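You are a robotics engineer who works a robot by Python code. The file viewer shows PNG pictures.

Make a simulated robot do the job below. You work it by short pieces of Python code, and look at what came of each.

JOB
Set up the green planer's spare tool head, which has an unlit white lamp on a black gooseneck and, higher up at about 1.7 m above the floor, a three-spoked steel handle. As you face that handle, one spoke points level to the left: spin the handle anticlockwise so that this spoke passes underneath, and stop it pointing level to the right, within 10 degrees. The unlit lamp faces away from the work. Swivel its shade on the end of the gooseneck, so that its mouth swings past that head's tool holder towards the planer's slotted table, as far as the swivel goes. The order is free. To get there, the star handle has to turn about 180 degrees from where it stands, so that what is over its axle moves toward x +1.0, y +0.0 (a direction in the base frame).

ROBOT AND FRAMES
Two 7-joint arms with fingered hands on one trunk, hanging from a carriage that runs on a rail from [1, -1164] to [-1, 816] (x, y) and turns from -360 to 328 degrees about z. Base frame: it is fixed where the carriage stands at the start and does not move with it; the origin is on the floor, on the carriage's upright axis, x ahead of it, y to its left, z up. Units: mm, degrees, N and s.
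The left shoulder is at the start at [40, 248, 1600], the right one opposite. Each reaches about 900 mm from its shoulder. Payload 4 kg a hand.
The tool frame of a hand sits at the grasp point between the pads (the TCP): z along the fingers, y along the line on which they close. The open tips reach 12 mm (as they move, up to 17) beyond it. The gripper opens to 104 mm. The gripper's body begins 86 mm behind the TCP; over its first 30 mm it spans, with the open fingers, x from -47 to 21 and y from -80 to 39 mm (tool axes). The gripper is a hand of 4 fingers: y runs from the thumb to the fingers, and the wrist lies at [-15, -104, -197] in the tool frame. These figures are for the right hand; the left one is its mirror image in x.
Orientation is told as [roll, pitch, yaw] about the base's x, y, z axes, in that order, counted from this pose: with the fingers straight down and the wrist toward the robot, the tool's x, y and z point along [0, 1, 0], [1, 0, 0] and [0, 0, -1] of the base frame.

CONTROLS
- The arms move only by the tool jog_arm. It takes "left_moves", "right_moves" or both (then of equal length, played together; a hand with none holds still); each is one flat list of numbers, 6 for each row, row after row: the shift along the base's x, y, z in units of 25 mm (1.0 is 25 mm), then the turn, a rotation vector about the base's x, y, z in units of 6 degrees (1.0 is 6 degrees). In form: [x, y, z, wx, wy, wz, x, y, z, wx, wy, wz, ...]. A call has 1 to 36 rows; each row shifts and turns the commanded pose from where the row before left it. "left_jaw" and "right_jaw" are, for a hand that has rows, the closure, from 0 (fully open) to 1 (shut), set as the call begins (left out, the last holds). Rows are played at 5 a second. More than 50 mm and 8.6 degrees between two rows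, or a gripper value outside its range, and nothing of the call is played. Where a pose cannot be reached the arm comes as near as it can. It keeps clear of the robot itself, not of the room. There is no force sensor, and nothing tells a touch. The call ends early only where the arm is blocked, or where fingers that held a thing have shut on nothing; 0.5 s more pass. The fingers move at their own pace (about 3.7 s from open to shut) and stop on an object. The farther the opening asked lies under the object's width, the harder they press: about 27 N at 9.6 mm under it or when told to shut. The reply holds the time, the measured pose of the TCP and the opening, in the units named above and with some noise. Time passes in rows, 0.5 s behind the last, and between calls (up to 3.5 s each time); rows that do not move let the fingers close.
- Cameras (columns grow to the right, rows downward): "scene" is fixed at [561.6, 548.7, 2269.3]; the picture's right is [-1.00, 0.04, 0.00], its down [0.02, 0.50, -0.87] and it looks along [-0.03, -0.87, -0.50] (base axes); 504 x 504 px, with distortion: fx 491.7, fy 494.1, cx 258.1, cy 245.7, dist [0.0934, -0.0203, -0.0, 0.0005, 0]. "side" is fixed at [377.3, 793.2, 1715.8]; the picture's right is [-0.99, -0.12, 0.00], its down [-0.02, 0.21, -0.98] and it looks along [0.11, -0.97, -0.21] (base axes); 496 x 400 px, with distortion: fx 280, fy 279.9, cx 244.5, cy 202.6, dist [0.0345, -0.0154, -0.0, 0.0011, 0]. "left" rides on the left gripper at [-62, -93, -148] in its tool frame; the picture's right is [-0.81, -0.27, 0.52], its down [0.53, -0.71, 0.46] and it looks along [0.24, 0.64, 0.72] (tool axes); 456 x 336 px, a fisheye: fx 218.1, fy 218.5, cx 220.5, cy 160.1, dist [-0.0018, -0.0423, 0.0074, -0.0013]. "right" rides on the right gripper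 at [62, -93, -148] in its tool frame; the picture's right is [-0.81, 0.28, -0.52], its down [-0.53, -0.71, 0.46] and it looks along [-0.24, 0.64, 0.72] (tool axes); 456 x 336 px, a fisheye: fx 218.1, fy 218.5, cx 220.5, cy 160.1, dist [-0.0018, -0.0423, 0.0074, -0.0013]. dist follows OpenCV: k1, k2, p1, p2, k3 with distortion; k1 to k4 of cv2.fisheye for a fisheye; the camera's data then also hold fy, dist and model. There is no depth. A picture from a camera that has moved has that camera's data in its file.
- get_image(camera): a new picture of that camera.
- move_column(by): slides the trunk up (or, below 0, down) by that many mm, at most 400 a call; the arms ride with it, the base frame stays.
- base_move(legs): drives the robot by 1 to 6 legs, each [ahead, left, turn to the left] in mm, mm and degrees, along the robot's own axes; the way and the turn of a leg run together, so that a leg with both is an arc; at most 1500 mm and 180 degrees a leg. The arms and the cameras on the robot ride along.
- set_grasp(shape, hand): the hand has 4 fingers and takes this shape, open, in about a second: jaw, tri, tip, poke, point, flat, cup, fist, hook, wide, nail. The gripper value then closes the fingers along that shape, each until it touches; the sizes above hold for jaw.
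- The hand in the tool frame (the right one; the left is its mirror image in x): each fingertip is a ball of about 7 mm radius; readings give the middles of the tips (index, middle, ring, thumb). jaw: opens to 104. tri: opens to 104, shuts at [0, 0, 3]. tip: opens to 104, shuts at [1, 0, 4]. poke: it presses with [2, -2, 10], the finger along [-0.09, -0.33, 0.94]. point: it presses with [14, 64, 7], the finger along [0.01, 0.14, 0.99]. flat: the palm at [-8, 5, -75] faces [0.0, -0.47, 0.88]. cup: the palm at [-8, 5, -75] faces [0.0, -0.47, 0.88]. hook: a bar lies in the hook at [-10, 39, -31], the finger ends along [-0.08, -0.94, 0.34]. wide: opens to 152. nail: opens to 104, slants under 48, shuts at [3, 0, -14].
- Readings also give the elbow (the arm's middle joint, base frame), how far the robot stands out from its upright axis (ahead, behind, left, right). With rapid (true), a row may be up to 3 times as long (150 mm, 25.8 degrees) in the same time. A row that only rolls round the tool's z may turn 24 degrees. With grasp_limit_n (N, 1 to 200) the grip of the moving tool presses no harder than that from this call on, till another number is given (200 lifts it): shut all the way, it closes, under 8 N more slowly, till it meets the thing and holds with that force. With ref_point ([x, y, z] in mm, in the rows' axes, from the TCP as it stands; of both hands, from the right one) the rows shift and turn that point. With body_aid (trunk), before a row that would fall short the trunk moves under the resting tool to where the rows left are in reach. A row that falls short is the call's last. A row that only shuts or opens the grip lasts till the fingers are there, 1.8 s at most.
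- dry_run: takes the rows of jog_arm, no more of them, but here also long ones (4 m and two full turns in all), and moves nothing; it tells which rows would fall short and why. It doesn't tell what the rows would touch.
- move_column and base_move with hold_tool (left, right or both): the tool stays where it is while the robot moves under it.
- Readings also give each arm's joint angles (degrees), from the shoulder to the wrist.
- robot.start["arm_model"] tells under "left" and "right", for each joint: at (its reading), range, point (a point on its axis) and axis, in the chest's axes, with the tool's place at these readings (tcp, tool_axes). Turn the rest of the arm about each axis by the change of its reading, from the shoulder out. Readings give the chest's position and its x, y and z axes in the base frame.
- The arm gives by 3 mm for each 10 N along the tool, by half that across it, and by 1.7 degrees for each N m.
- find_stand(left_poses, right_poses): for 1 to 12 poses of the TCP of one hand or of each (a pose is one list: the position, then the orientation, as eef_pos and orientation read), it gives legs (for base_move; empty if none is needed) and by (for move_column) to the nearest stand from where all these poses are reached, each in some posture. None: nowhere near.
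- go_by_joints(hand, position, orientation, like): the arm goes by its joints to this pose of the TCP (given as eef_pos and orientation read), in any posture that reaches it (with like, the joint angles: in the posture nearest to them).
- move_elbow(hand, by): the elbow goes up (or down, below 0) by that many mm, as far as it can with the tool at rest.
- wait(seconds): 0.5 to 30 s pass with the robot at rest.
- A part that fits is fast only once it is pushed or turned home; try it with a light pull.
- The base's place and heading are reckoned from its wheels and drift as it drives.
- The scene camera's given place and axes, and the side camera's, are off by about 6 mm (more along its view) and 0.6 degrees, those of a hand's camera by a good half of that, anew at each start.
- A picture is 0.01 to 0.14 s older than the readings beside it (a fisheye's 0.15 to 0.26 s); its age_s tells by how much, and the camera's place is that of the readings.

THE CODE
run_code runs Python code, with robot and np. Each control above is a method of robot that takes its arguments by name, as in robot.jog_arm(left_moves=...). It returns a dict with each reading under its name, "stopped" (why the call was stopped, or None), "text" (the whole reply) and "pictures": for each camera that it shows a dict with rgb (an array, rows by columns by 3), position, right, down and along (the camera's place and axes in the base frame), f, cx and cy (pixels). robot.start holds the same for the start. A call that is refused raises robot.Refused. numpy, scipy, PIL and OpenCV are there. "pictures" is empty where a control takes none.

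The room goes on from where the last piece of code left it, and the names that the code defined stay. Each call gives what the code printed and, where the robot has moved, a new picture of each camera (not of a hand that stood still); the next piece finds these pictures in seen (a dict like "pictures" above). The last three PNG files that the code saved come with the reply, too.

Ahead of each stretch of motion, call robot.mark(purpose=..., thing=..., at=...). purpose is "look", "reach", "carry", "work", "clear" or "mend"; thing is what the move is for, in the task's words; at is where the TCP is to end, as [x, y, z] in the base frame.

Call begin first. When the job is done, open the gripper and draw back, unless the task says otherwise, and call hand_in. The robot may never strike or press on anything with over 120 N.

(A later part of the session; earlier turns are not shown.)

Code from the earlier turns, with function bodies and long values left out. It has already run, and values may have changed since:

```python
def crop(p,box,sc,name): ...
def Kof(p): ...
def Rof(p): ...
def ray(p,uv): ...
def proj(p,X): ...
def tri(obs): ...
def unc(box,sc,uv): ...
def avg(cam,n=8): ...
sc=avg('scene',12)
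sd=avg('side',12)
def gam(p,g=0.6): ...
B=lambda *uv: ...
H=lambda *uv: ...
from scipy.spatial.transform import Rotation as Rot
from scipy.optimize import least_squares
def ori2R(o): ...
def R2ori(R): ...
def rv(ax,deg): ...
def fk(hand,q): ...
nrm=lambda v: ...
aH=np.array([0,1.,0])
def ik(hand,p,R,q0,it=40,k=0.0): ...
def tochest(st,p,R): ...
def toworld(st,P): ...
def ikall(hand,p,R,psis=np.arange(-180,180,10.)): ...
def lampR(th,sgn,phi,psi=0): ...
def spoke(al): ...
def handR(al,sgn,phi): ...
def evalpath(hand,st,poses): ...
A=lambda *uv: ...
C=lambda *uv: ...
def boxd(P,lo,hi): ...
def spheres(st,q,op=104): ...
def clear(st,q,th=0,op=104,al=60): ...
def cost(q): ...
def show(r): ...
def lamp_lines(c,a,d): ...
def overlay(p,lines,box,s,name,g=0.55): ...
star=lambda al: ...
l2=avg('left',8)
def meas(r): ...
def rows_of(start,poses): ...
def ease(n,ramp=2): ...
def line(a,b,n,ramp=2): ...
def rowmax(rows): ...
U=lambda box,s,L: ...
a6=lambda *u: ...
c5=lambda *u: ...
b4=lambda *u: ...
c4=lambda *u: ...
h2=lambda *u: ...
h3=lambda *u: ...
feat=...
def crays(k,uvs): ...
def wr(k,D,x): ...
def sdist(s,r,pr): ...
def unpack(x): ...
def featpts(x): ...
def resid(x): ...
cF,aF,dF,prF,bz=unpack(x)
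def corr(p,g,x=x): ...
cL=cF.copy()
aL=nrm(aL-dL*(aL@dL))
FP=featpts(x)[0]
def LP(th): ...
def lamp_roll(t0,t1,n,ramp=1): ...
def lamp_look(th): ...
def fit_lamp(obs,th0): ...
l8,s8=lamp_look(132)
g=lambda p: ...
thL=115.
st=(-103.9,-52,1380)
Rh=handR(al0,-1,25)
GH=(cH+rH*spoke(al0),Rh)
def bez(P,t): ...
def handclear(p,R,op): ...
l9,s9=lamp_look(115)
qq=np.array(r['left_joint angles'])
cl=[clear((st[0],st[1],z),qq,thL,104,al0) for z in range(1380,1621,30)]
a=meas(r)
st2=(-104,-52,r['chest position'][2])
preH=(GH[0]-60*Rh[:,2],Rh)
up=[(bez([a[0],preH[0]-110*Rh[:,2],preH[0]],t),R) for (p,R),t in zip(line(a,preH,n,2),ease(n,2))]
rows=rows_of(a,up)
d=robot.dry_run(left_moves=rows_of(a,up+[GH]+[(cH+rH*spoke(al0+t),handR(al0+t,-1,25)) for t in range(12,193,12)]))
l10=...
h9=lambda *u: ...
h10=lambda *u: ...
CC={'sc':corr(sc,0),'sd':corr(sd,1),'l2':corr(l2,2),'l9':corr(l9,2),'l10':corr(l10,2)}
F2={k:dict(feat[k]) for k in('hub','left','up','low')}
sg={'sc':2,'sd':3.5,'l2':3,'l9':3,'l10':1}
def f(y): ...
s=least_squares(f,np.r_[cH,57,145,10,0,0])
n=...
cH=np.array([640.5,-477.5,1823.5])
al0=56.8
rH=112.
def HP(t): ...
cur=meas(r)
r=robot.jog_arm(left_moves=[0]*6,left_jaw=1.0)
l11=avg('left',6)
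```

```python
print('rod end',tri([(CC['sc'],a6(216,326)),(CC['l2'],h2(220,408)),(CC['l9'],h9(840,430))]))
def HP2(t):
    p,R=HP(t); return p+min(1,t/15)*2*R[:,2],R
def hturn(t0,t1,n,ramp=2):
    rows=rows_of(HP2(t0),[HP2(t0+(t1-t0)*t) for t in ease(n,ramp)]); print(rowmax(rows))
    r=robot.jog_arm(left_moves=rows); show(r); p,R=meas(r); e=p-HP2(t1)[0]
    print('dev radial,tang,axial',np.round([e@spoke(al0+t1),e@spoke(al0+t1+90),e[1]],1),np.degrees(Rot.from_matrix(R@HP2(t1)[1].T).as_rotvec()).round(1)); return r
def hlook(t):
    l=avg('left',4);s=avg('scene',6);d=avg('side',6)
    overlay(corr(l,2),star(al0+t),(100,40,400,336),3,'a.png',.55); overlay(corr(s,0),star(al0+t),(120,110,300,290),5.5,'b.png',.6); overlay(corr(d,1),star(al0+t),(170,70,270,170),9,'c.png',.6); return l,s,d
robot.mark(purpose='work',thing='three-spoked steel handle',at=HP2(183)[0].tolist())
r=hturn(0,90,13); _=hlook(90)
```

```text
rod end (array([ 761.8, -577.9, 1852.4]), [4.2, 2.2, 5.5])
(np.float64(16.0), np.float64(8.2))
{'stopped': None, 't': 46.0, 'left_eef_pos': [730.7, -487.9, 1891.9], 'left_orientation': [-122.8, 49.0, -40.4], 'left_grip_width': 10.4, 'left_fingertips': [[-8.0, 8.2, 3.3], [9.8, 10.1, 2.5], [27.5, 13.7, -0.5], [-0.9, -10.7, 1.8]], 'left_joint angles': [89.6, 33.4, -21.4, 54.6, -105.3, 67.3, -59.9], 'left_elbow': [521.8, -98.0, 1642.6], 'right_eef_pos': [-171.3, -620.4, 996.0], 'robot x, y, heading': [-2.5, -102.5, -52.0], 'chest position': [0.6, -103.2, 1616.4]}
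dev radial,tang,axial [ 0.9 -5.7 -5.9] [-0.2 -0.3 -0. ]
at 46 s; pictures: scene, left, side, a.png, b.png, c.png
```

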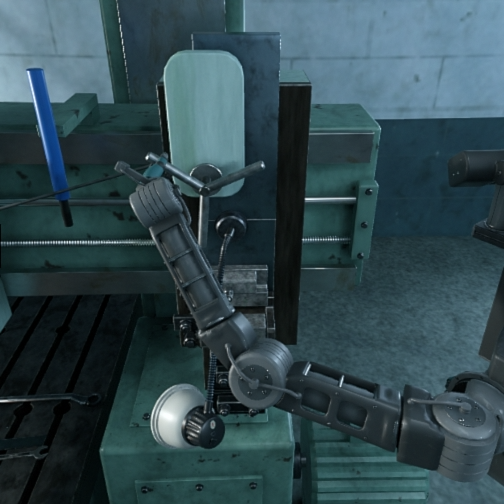

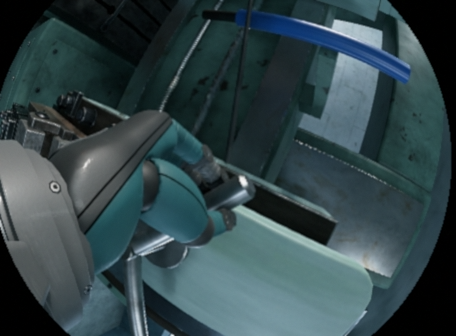

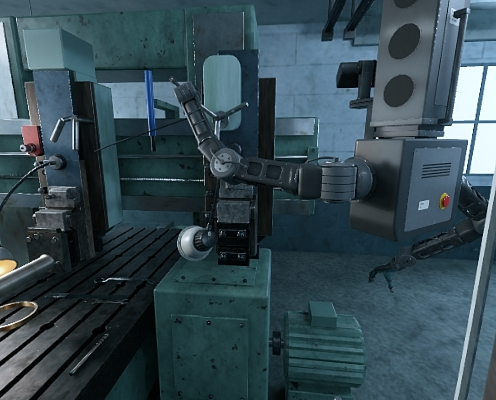

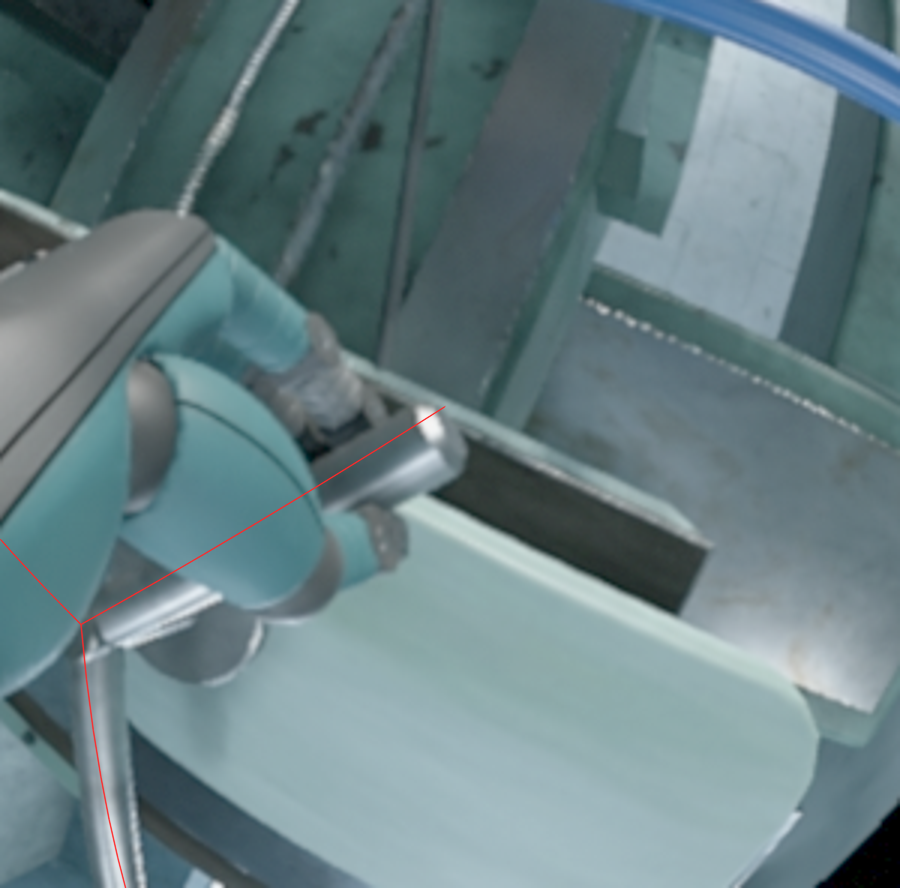

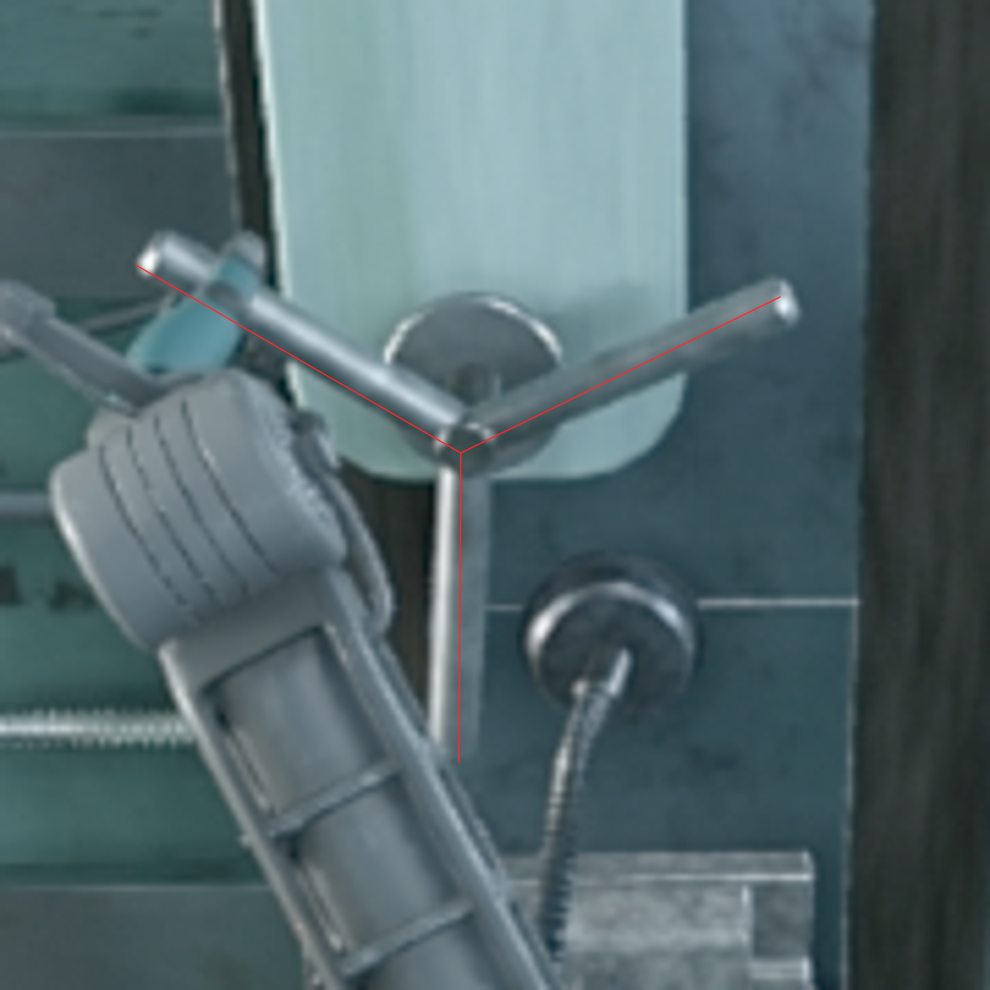

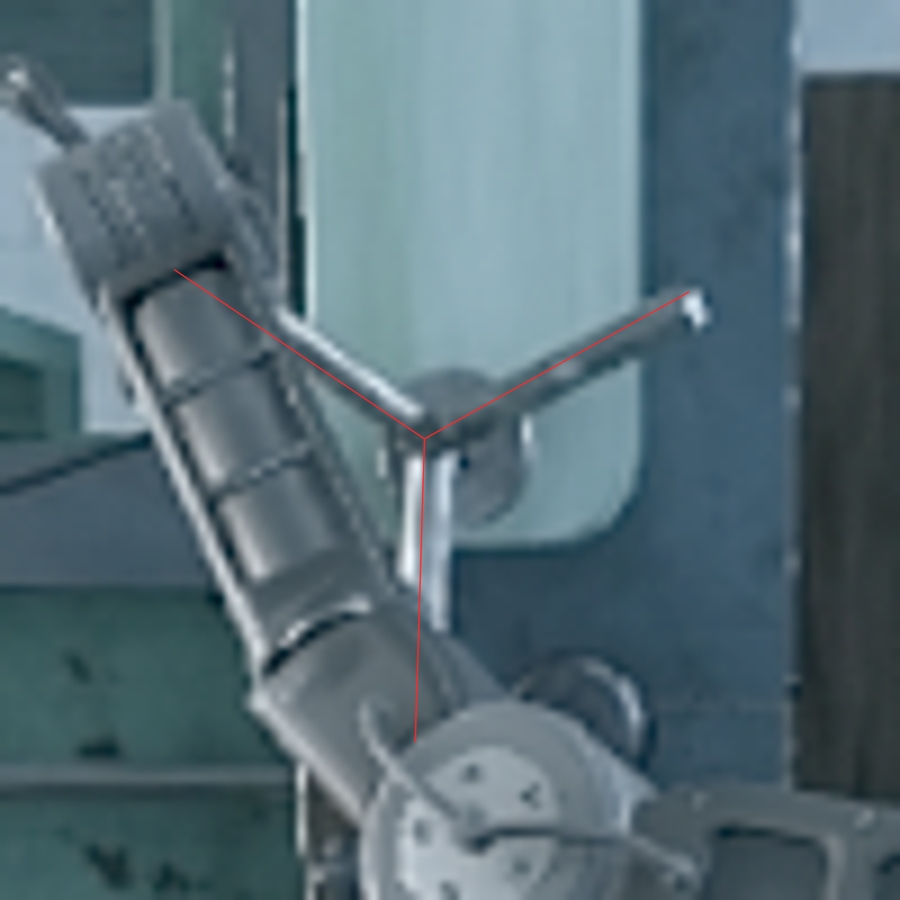

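```python
l12,s12,d12=_
crop(np.dstack([g(sc),g(s12),g(s12)]),(130,20,330,280),4.2,'a.png')
```

```text
at 46 s; pictures: a.png
```

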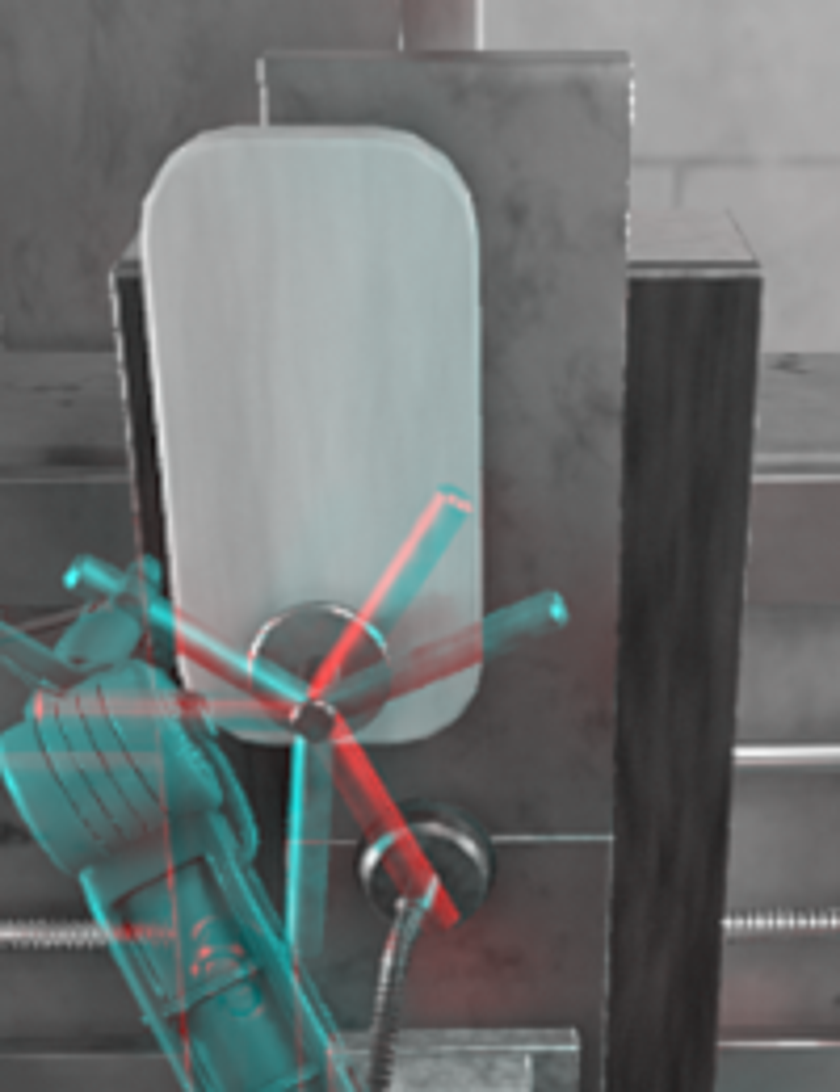

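```python
neckp=np.vstack([bz,cL+45*aL]); qq=np.array(r['left_joint angles']); m=[]
for t in range(100,186,7):
    qq,e=ik('left',*tochest(st2,*HP2(t)),qq); c=clear(st2,qq,thL,20,al0+t); m.append((c['neck'],c['lamp'],c['head']))
print(m); assert np.min(m)>20
r=hturn(90,184,14); l13,s13,d13=hlook(183.2)
```

```text
[(163, 226, 44), (154, 220, 44), (144, 215, 44), (134, 208, 44), (124, 201, 44), (113, 193, 44), (102, 186, 44), (90, 179, 44), (79, 172, 44), (67, 166, 44), (55, 161, 44), (43, 157, 44), (33, 154, 44)]
(np.float64(15.3), np.float64(7.8))
{'stopped': None, 't': 49.3, 'left_eef_pos': [698.7, -488.2, 1729.3], 'left_orientation': [103.0, 26.6, -151.9], 'left_grip_width': 10.3, 'left_fingertips': [[-7.2, 9.1, 3.0], [9.8, 10.1, 2.5], [27.5, 13.7, -0.5], [-1.8, -10.7, 1.4]], 'left_joint angles': [61.7, 32.6, -6.2, 75.5, -92.8, 69.8, 25.5], 'left_elbow': [515.2, -77.1, 1510.1], 'right_eef_pos': [-171.3, -620.4, 996.1], 'robot x, y, heading': [-2.5, -102.5, -52.0], 'chest position': [0.0, -104.2, 1615.9]}
dev radial,tang,axial [-1.4 -2.7 -6.2] [ 0.4 -0.2  0.1]
at 49 s; pictures: scene, left, side, a.png, b.png, c.png
```

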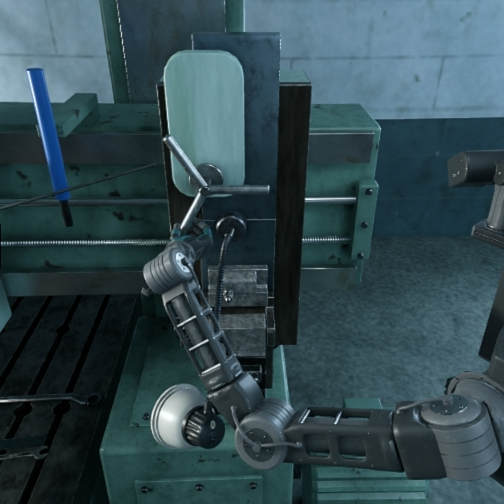

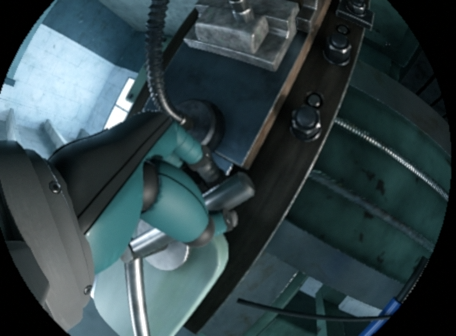

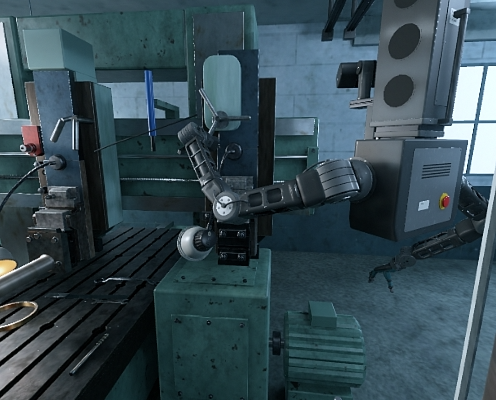

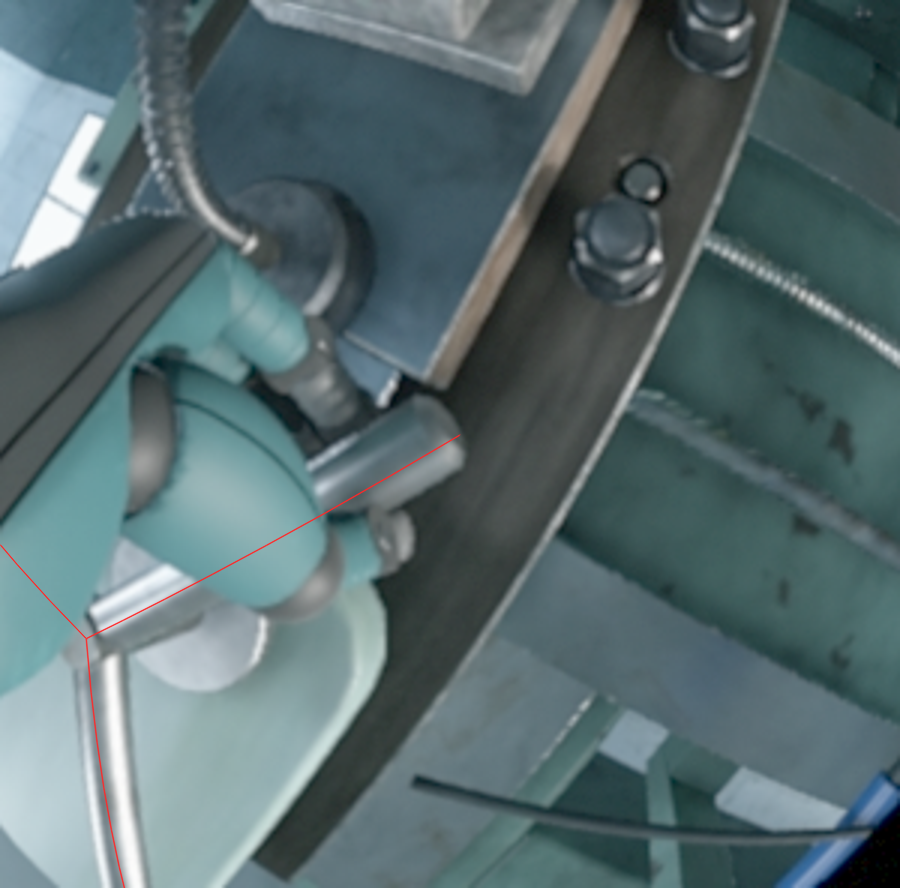

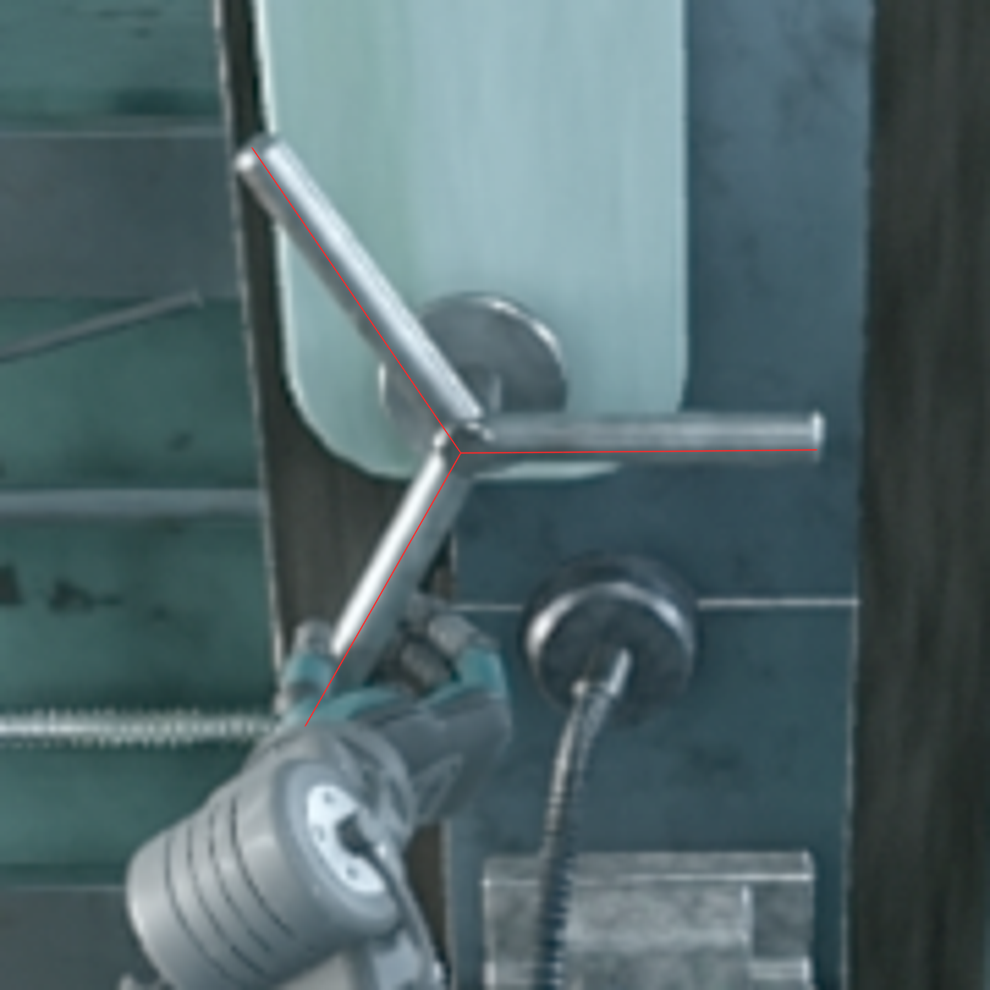

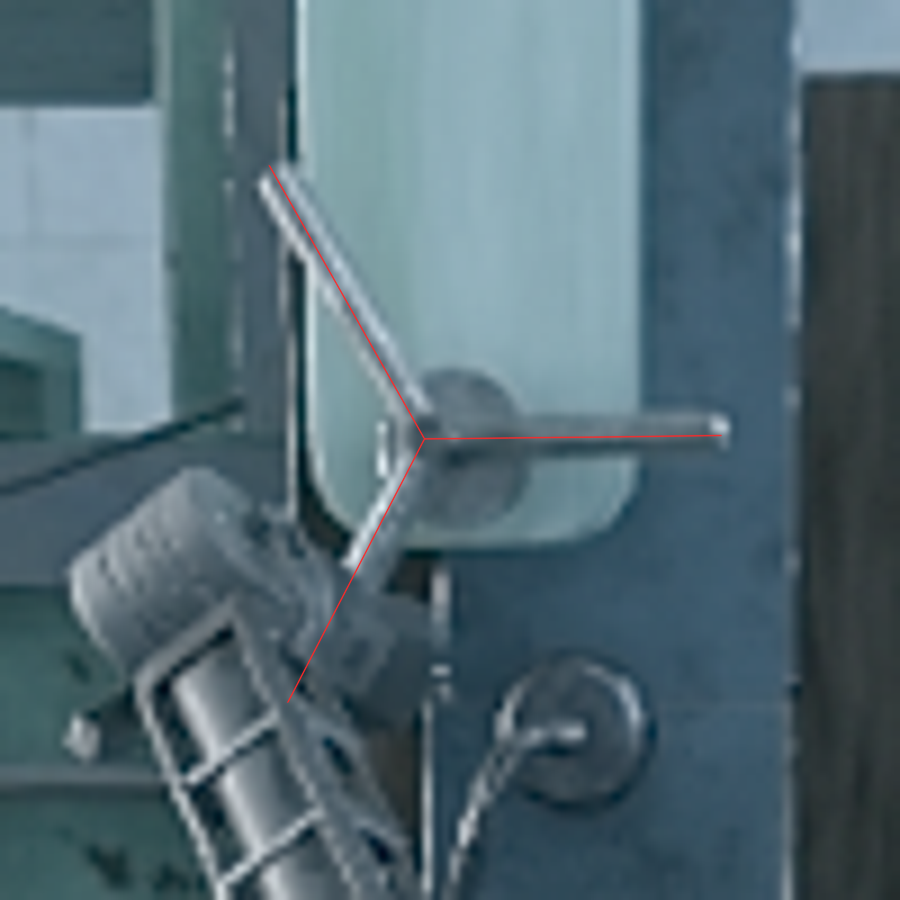

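```python
p0,Re=HP2(184); pEnd=p0-70*Re[:,2]+[0,100,15]
back=[(bez([p0,p0-80*Re[:,2],pEnd],t),Re) for t in ease(8,2)]
qq=np.array(r['left_joint angles']); m=[]
for P in [(p0,Re)]+back:
    qq,e=ik('left',*tochest(st2,*P),qq); c=clear(st2,qq,thL,50,240); m.append((c['neck'],c['lamp'],c['head'],c['star']))
print(m); assert np.min(m)>8
robot.mark(purpose='clear',thing='three-spoked steel handle',at=pEnd.tolist())
r=robot.jog_arm(left_moves=[0]*6,left_jaw=0.56); show(r)
tips=np.array(r['left_fingertips']); assert tips[:3,1].min()-tips[3,1]>48
r=robot.jog_arm(left_moves=rows_of((p0,Re),back),left_jaw=0.0); show(r)
l14,s14,d14=hlook(183.2)
crop(np.dstack([g(s8),g(s14),g(s14)]),(130,350,284,504),6,'a.png')
```

```text
[(32, 151, 37, 12), (28, 152, 45, 11), (24, 157, 62, 18), (24, 166, 88, 34), (34, 177, 114, 56), (51, 190, 142, 79), (73, 203, 171, 105), (89, 211, 191, 122), (98, 215, 201, 131)]
{'stopped': None, 't': 50.5, 'left_eef_pos': [696.3, -482.5, 1728.9], 'left_orientation': [103.1, 26.2, -152.0], 'left_grip_width': 45.7, 'left_fingertips': [[-5.2, 31.3, 4.1], [11.0, 30.6, 4.3], [26.7, 31.2, -0.6], [0.9, -30.7, 3.2]], 'left_joint angles': [61.1, 32.9, -5.7, 76.4, -92.5, 69.9, 25.9], 'left_elbow': [510.9, -74.3, 1509.9], 'right_eef_pos': [-172.4, -620.0, 995.5], 'robot x, y, heading': [-2.5, -102.4, -52.0], 'chest position': [-0.2, -103.8, 1615.9]}
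{'stopped': None, 't': 52.6, 'left_eef_pos': [670.7, -319.5, 1729.5], 'left_orientation': [103.1, 26.2, -152.0], 'left_grip_width': 98.3, 'left_fingertips': [[-5.3, 53.9, 4.7], [11.5, 59.5, 3.9], [26.9, 60.4, 0.4], [0.2, -58.8, 1.9]], 'left_joint angles': [39.6, 45.6, 15.9, 99.2, -81.0, 77.8, 33.9], 'left_elbow': [506.1, 37.5, 1464.4], 'right_eef_pos': [-172.5, -620.0, 995.4], 'robot x, y, heading': [-2.5, -102.5, -52.0], 'chest position': [-0.2, -103.9, 1616.2]}
at 55 s; pictures: scene, left, side, b.png, c.png, a.png
```

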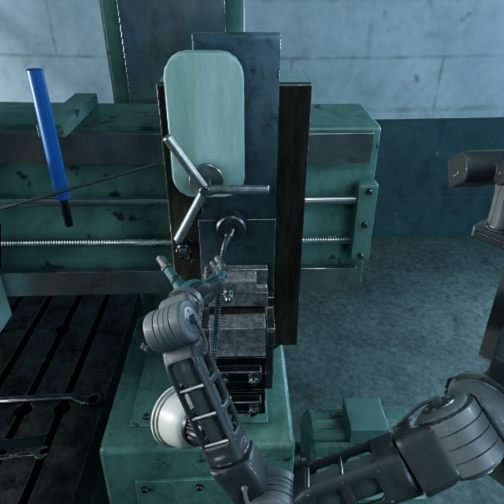

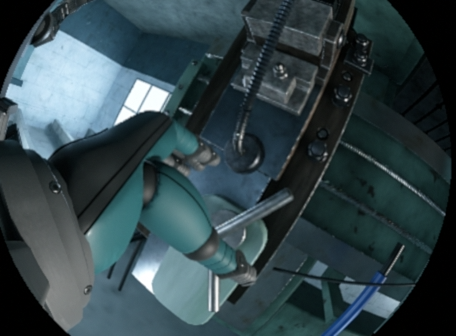

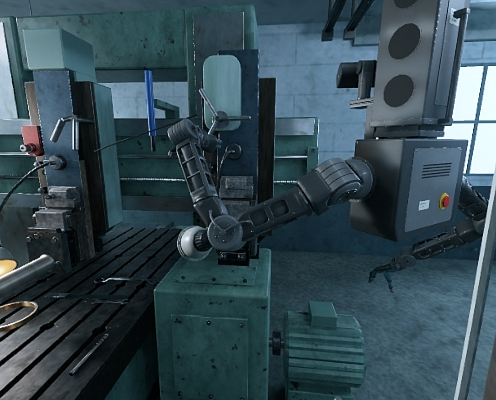

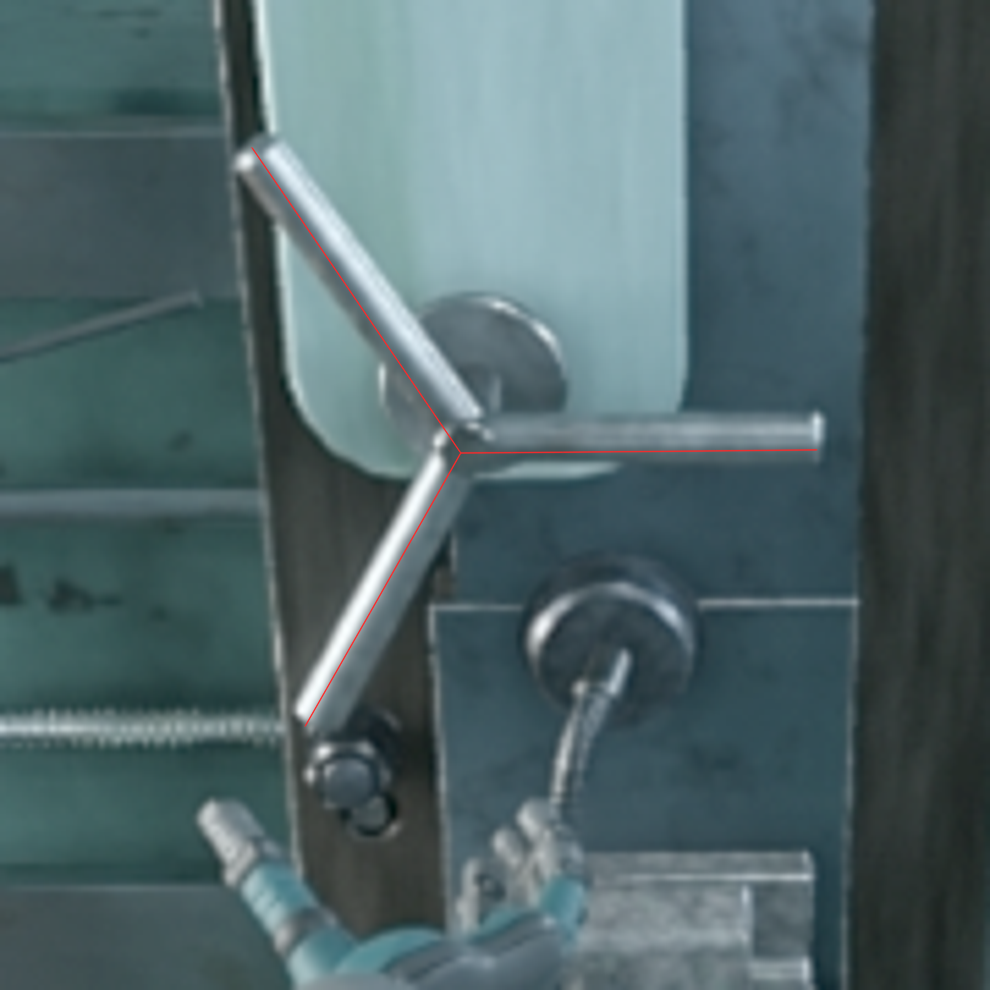

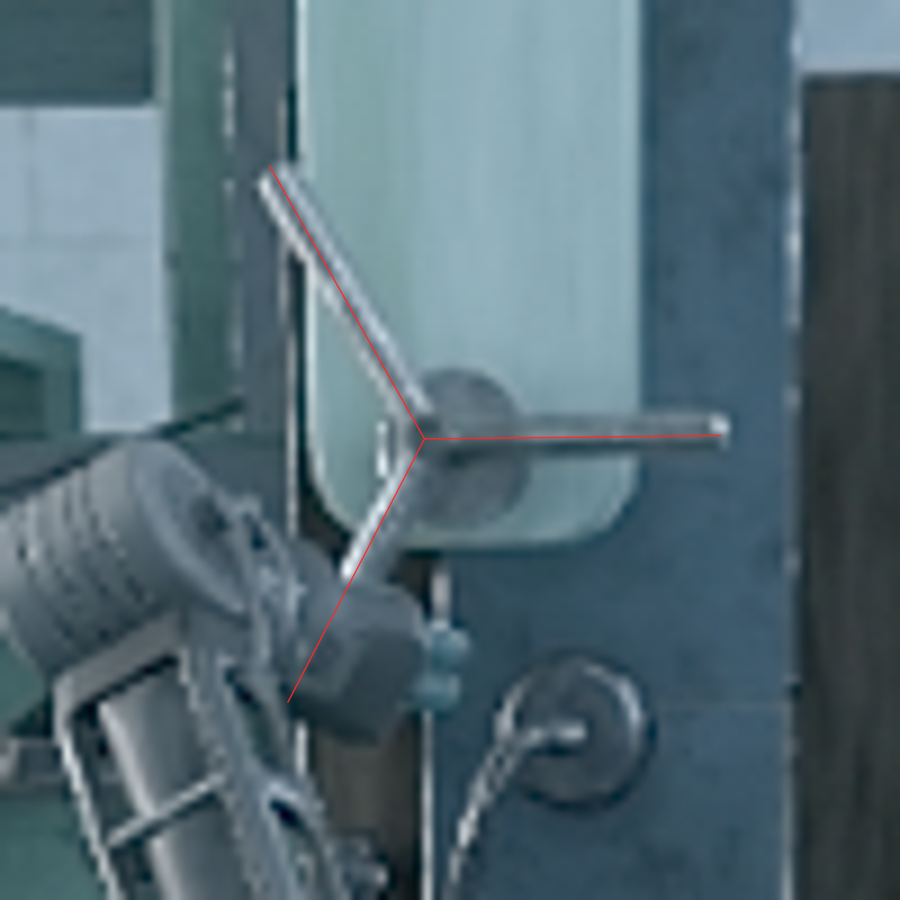

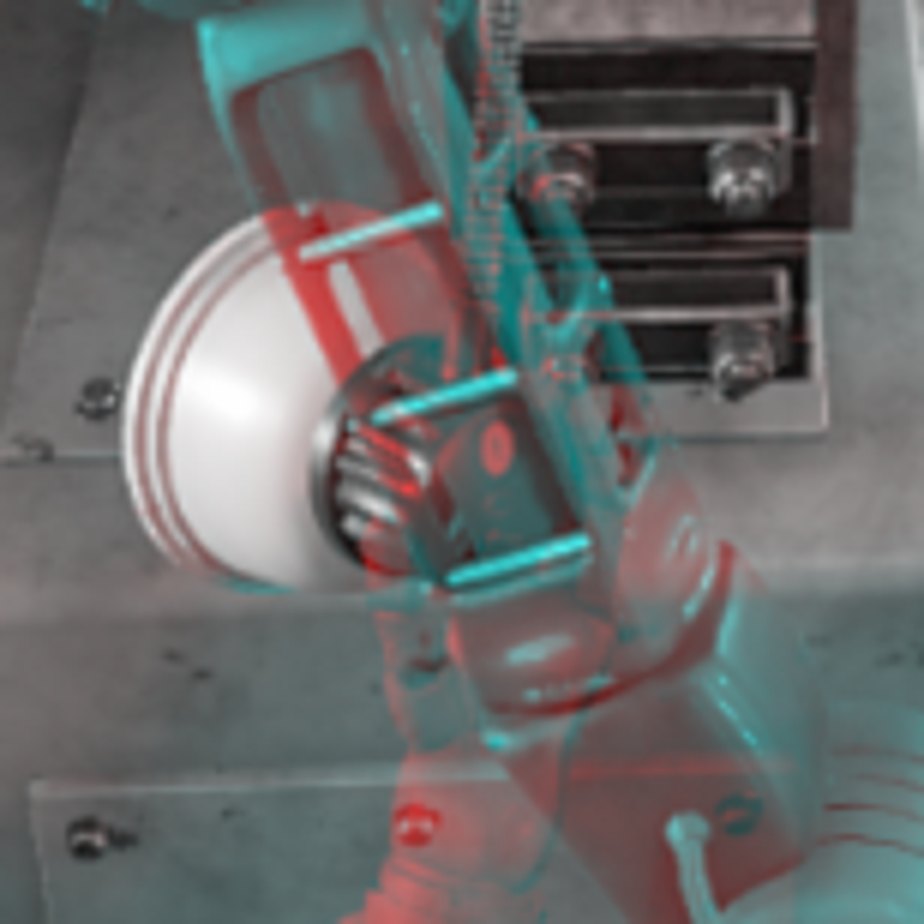

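Request:
hand_in()

```text
Handed in.
```

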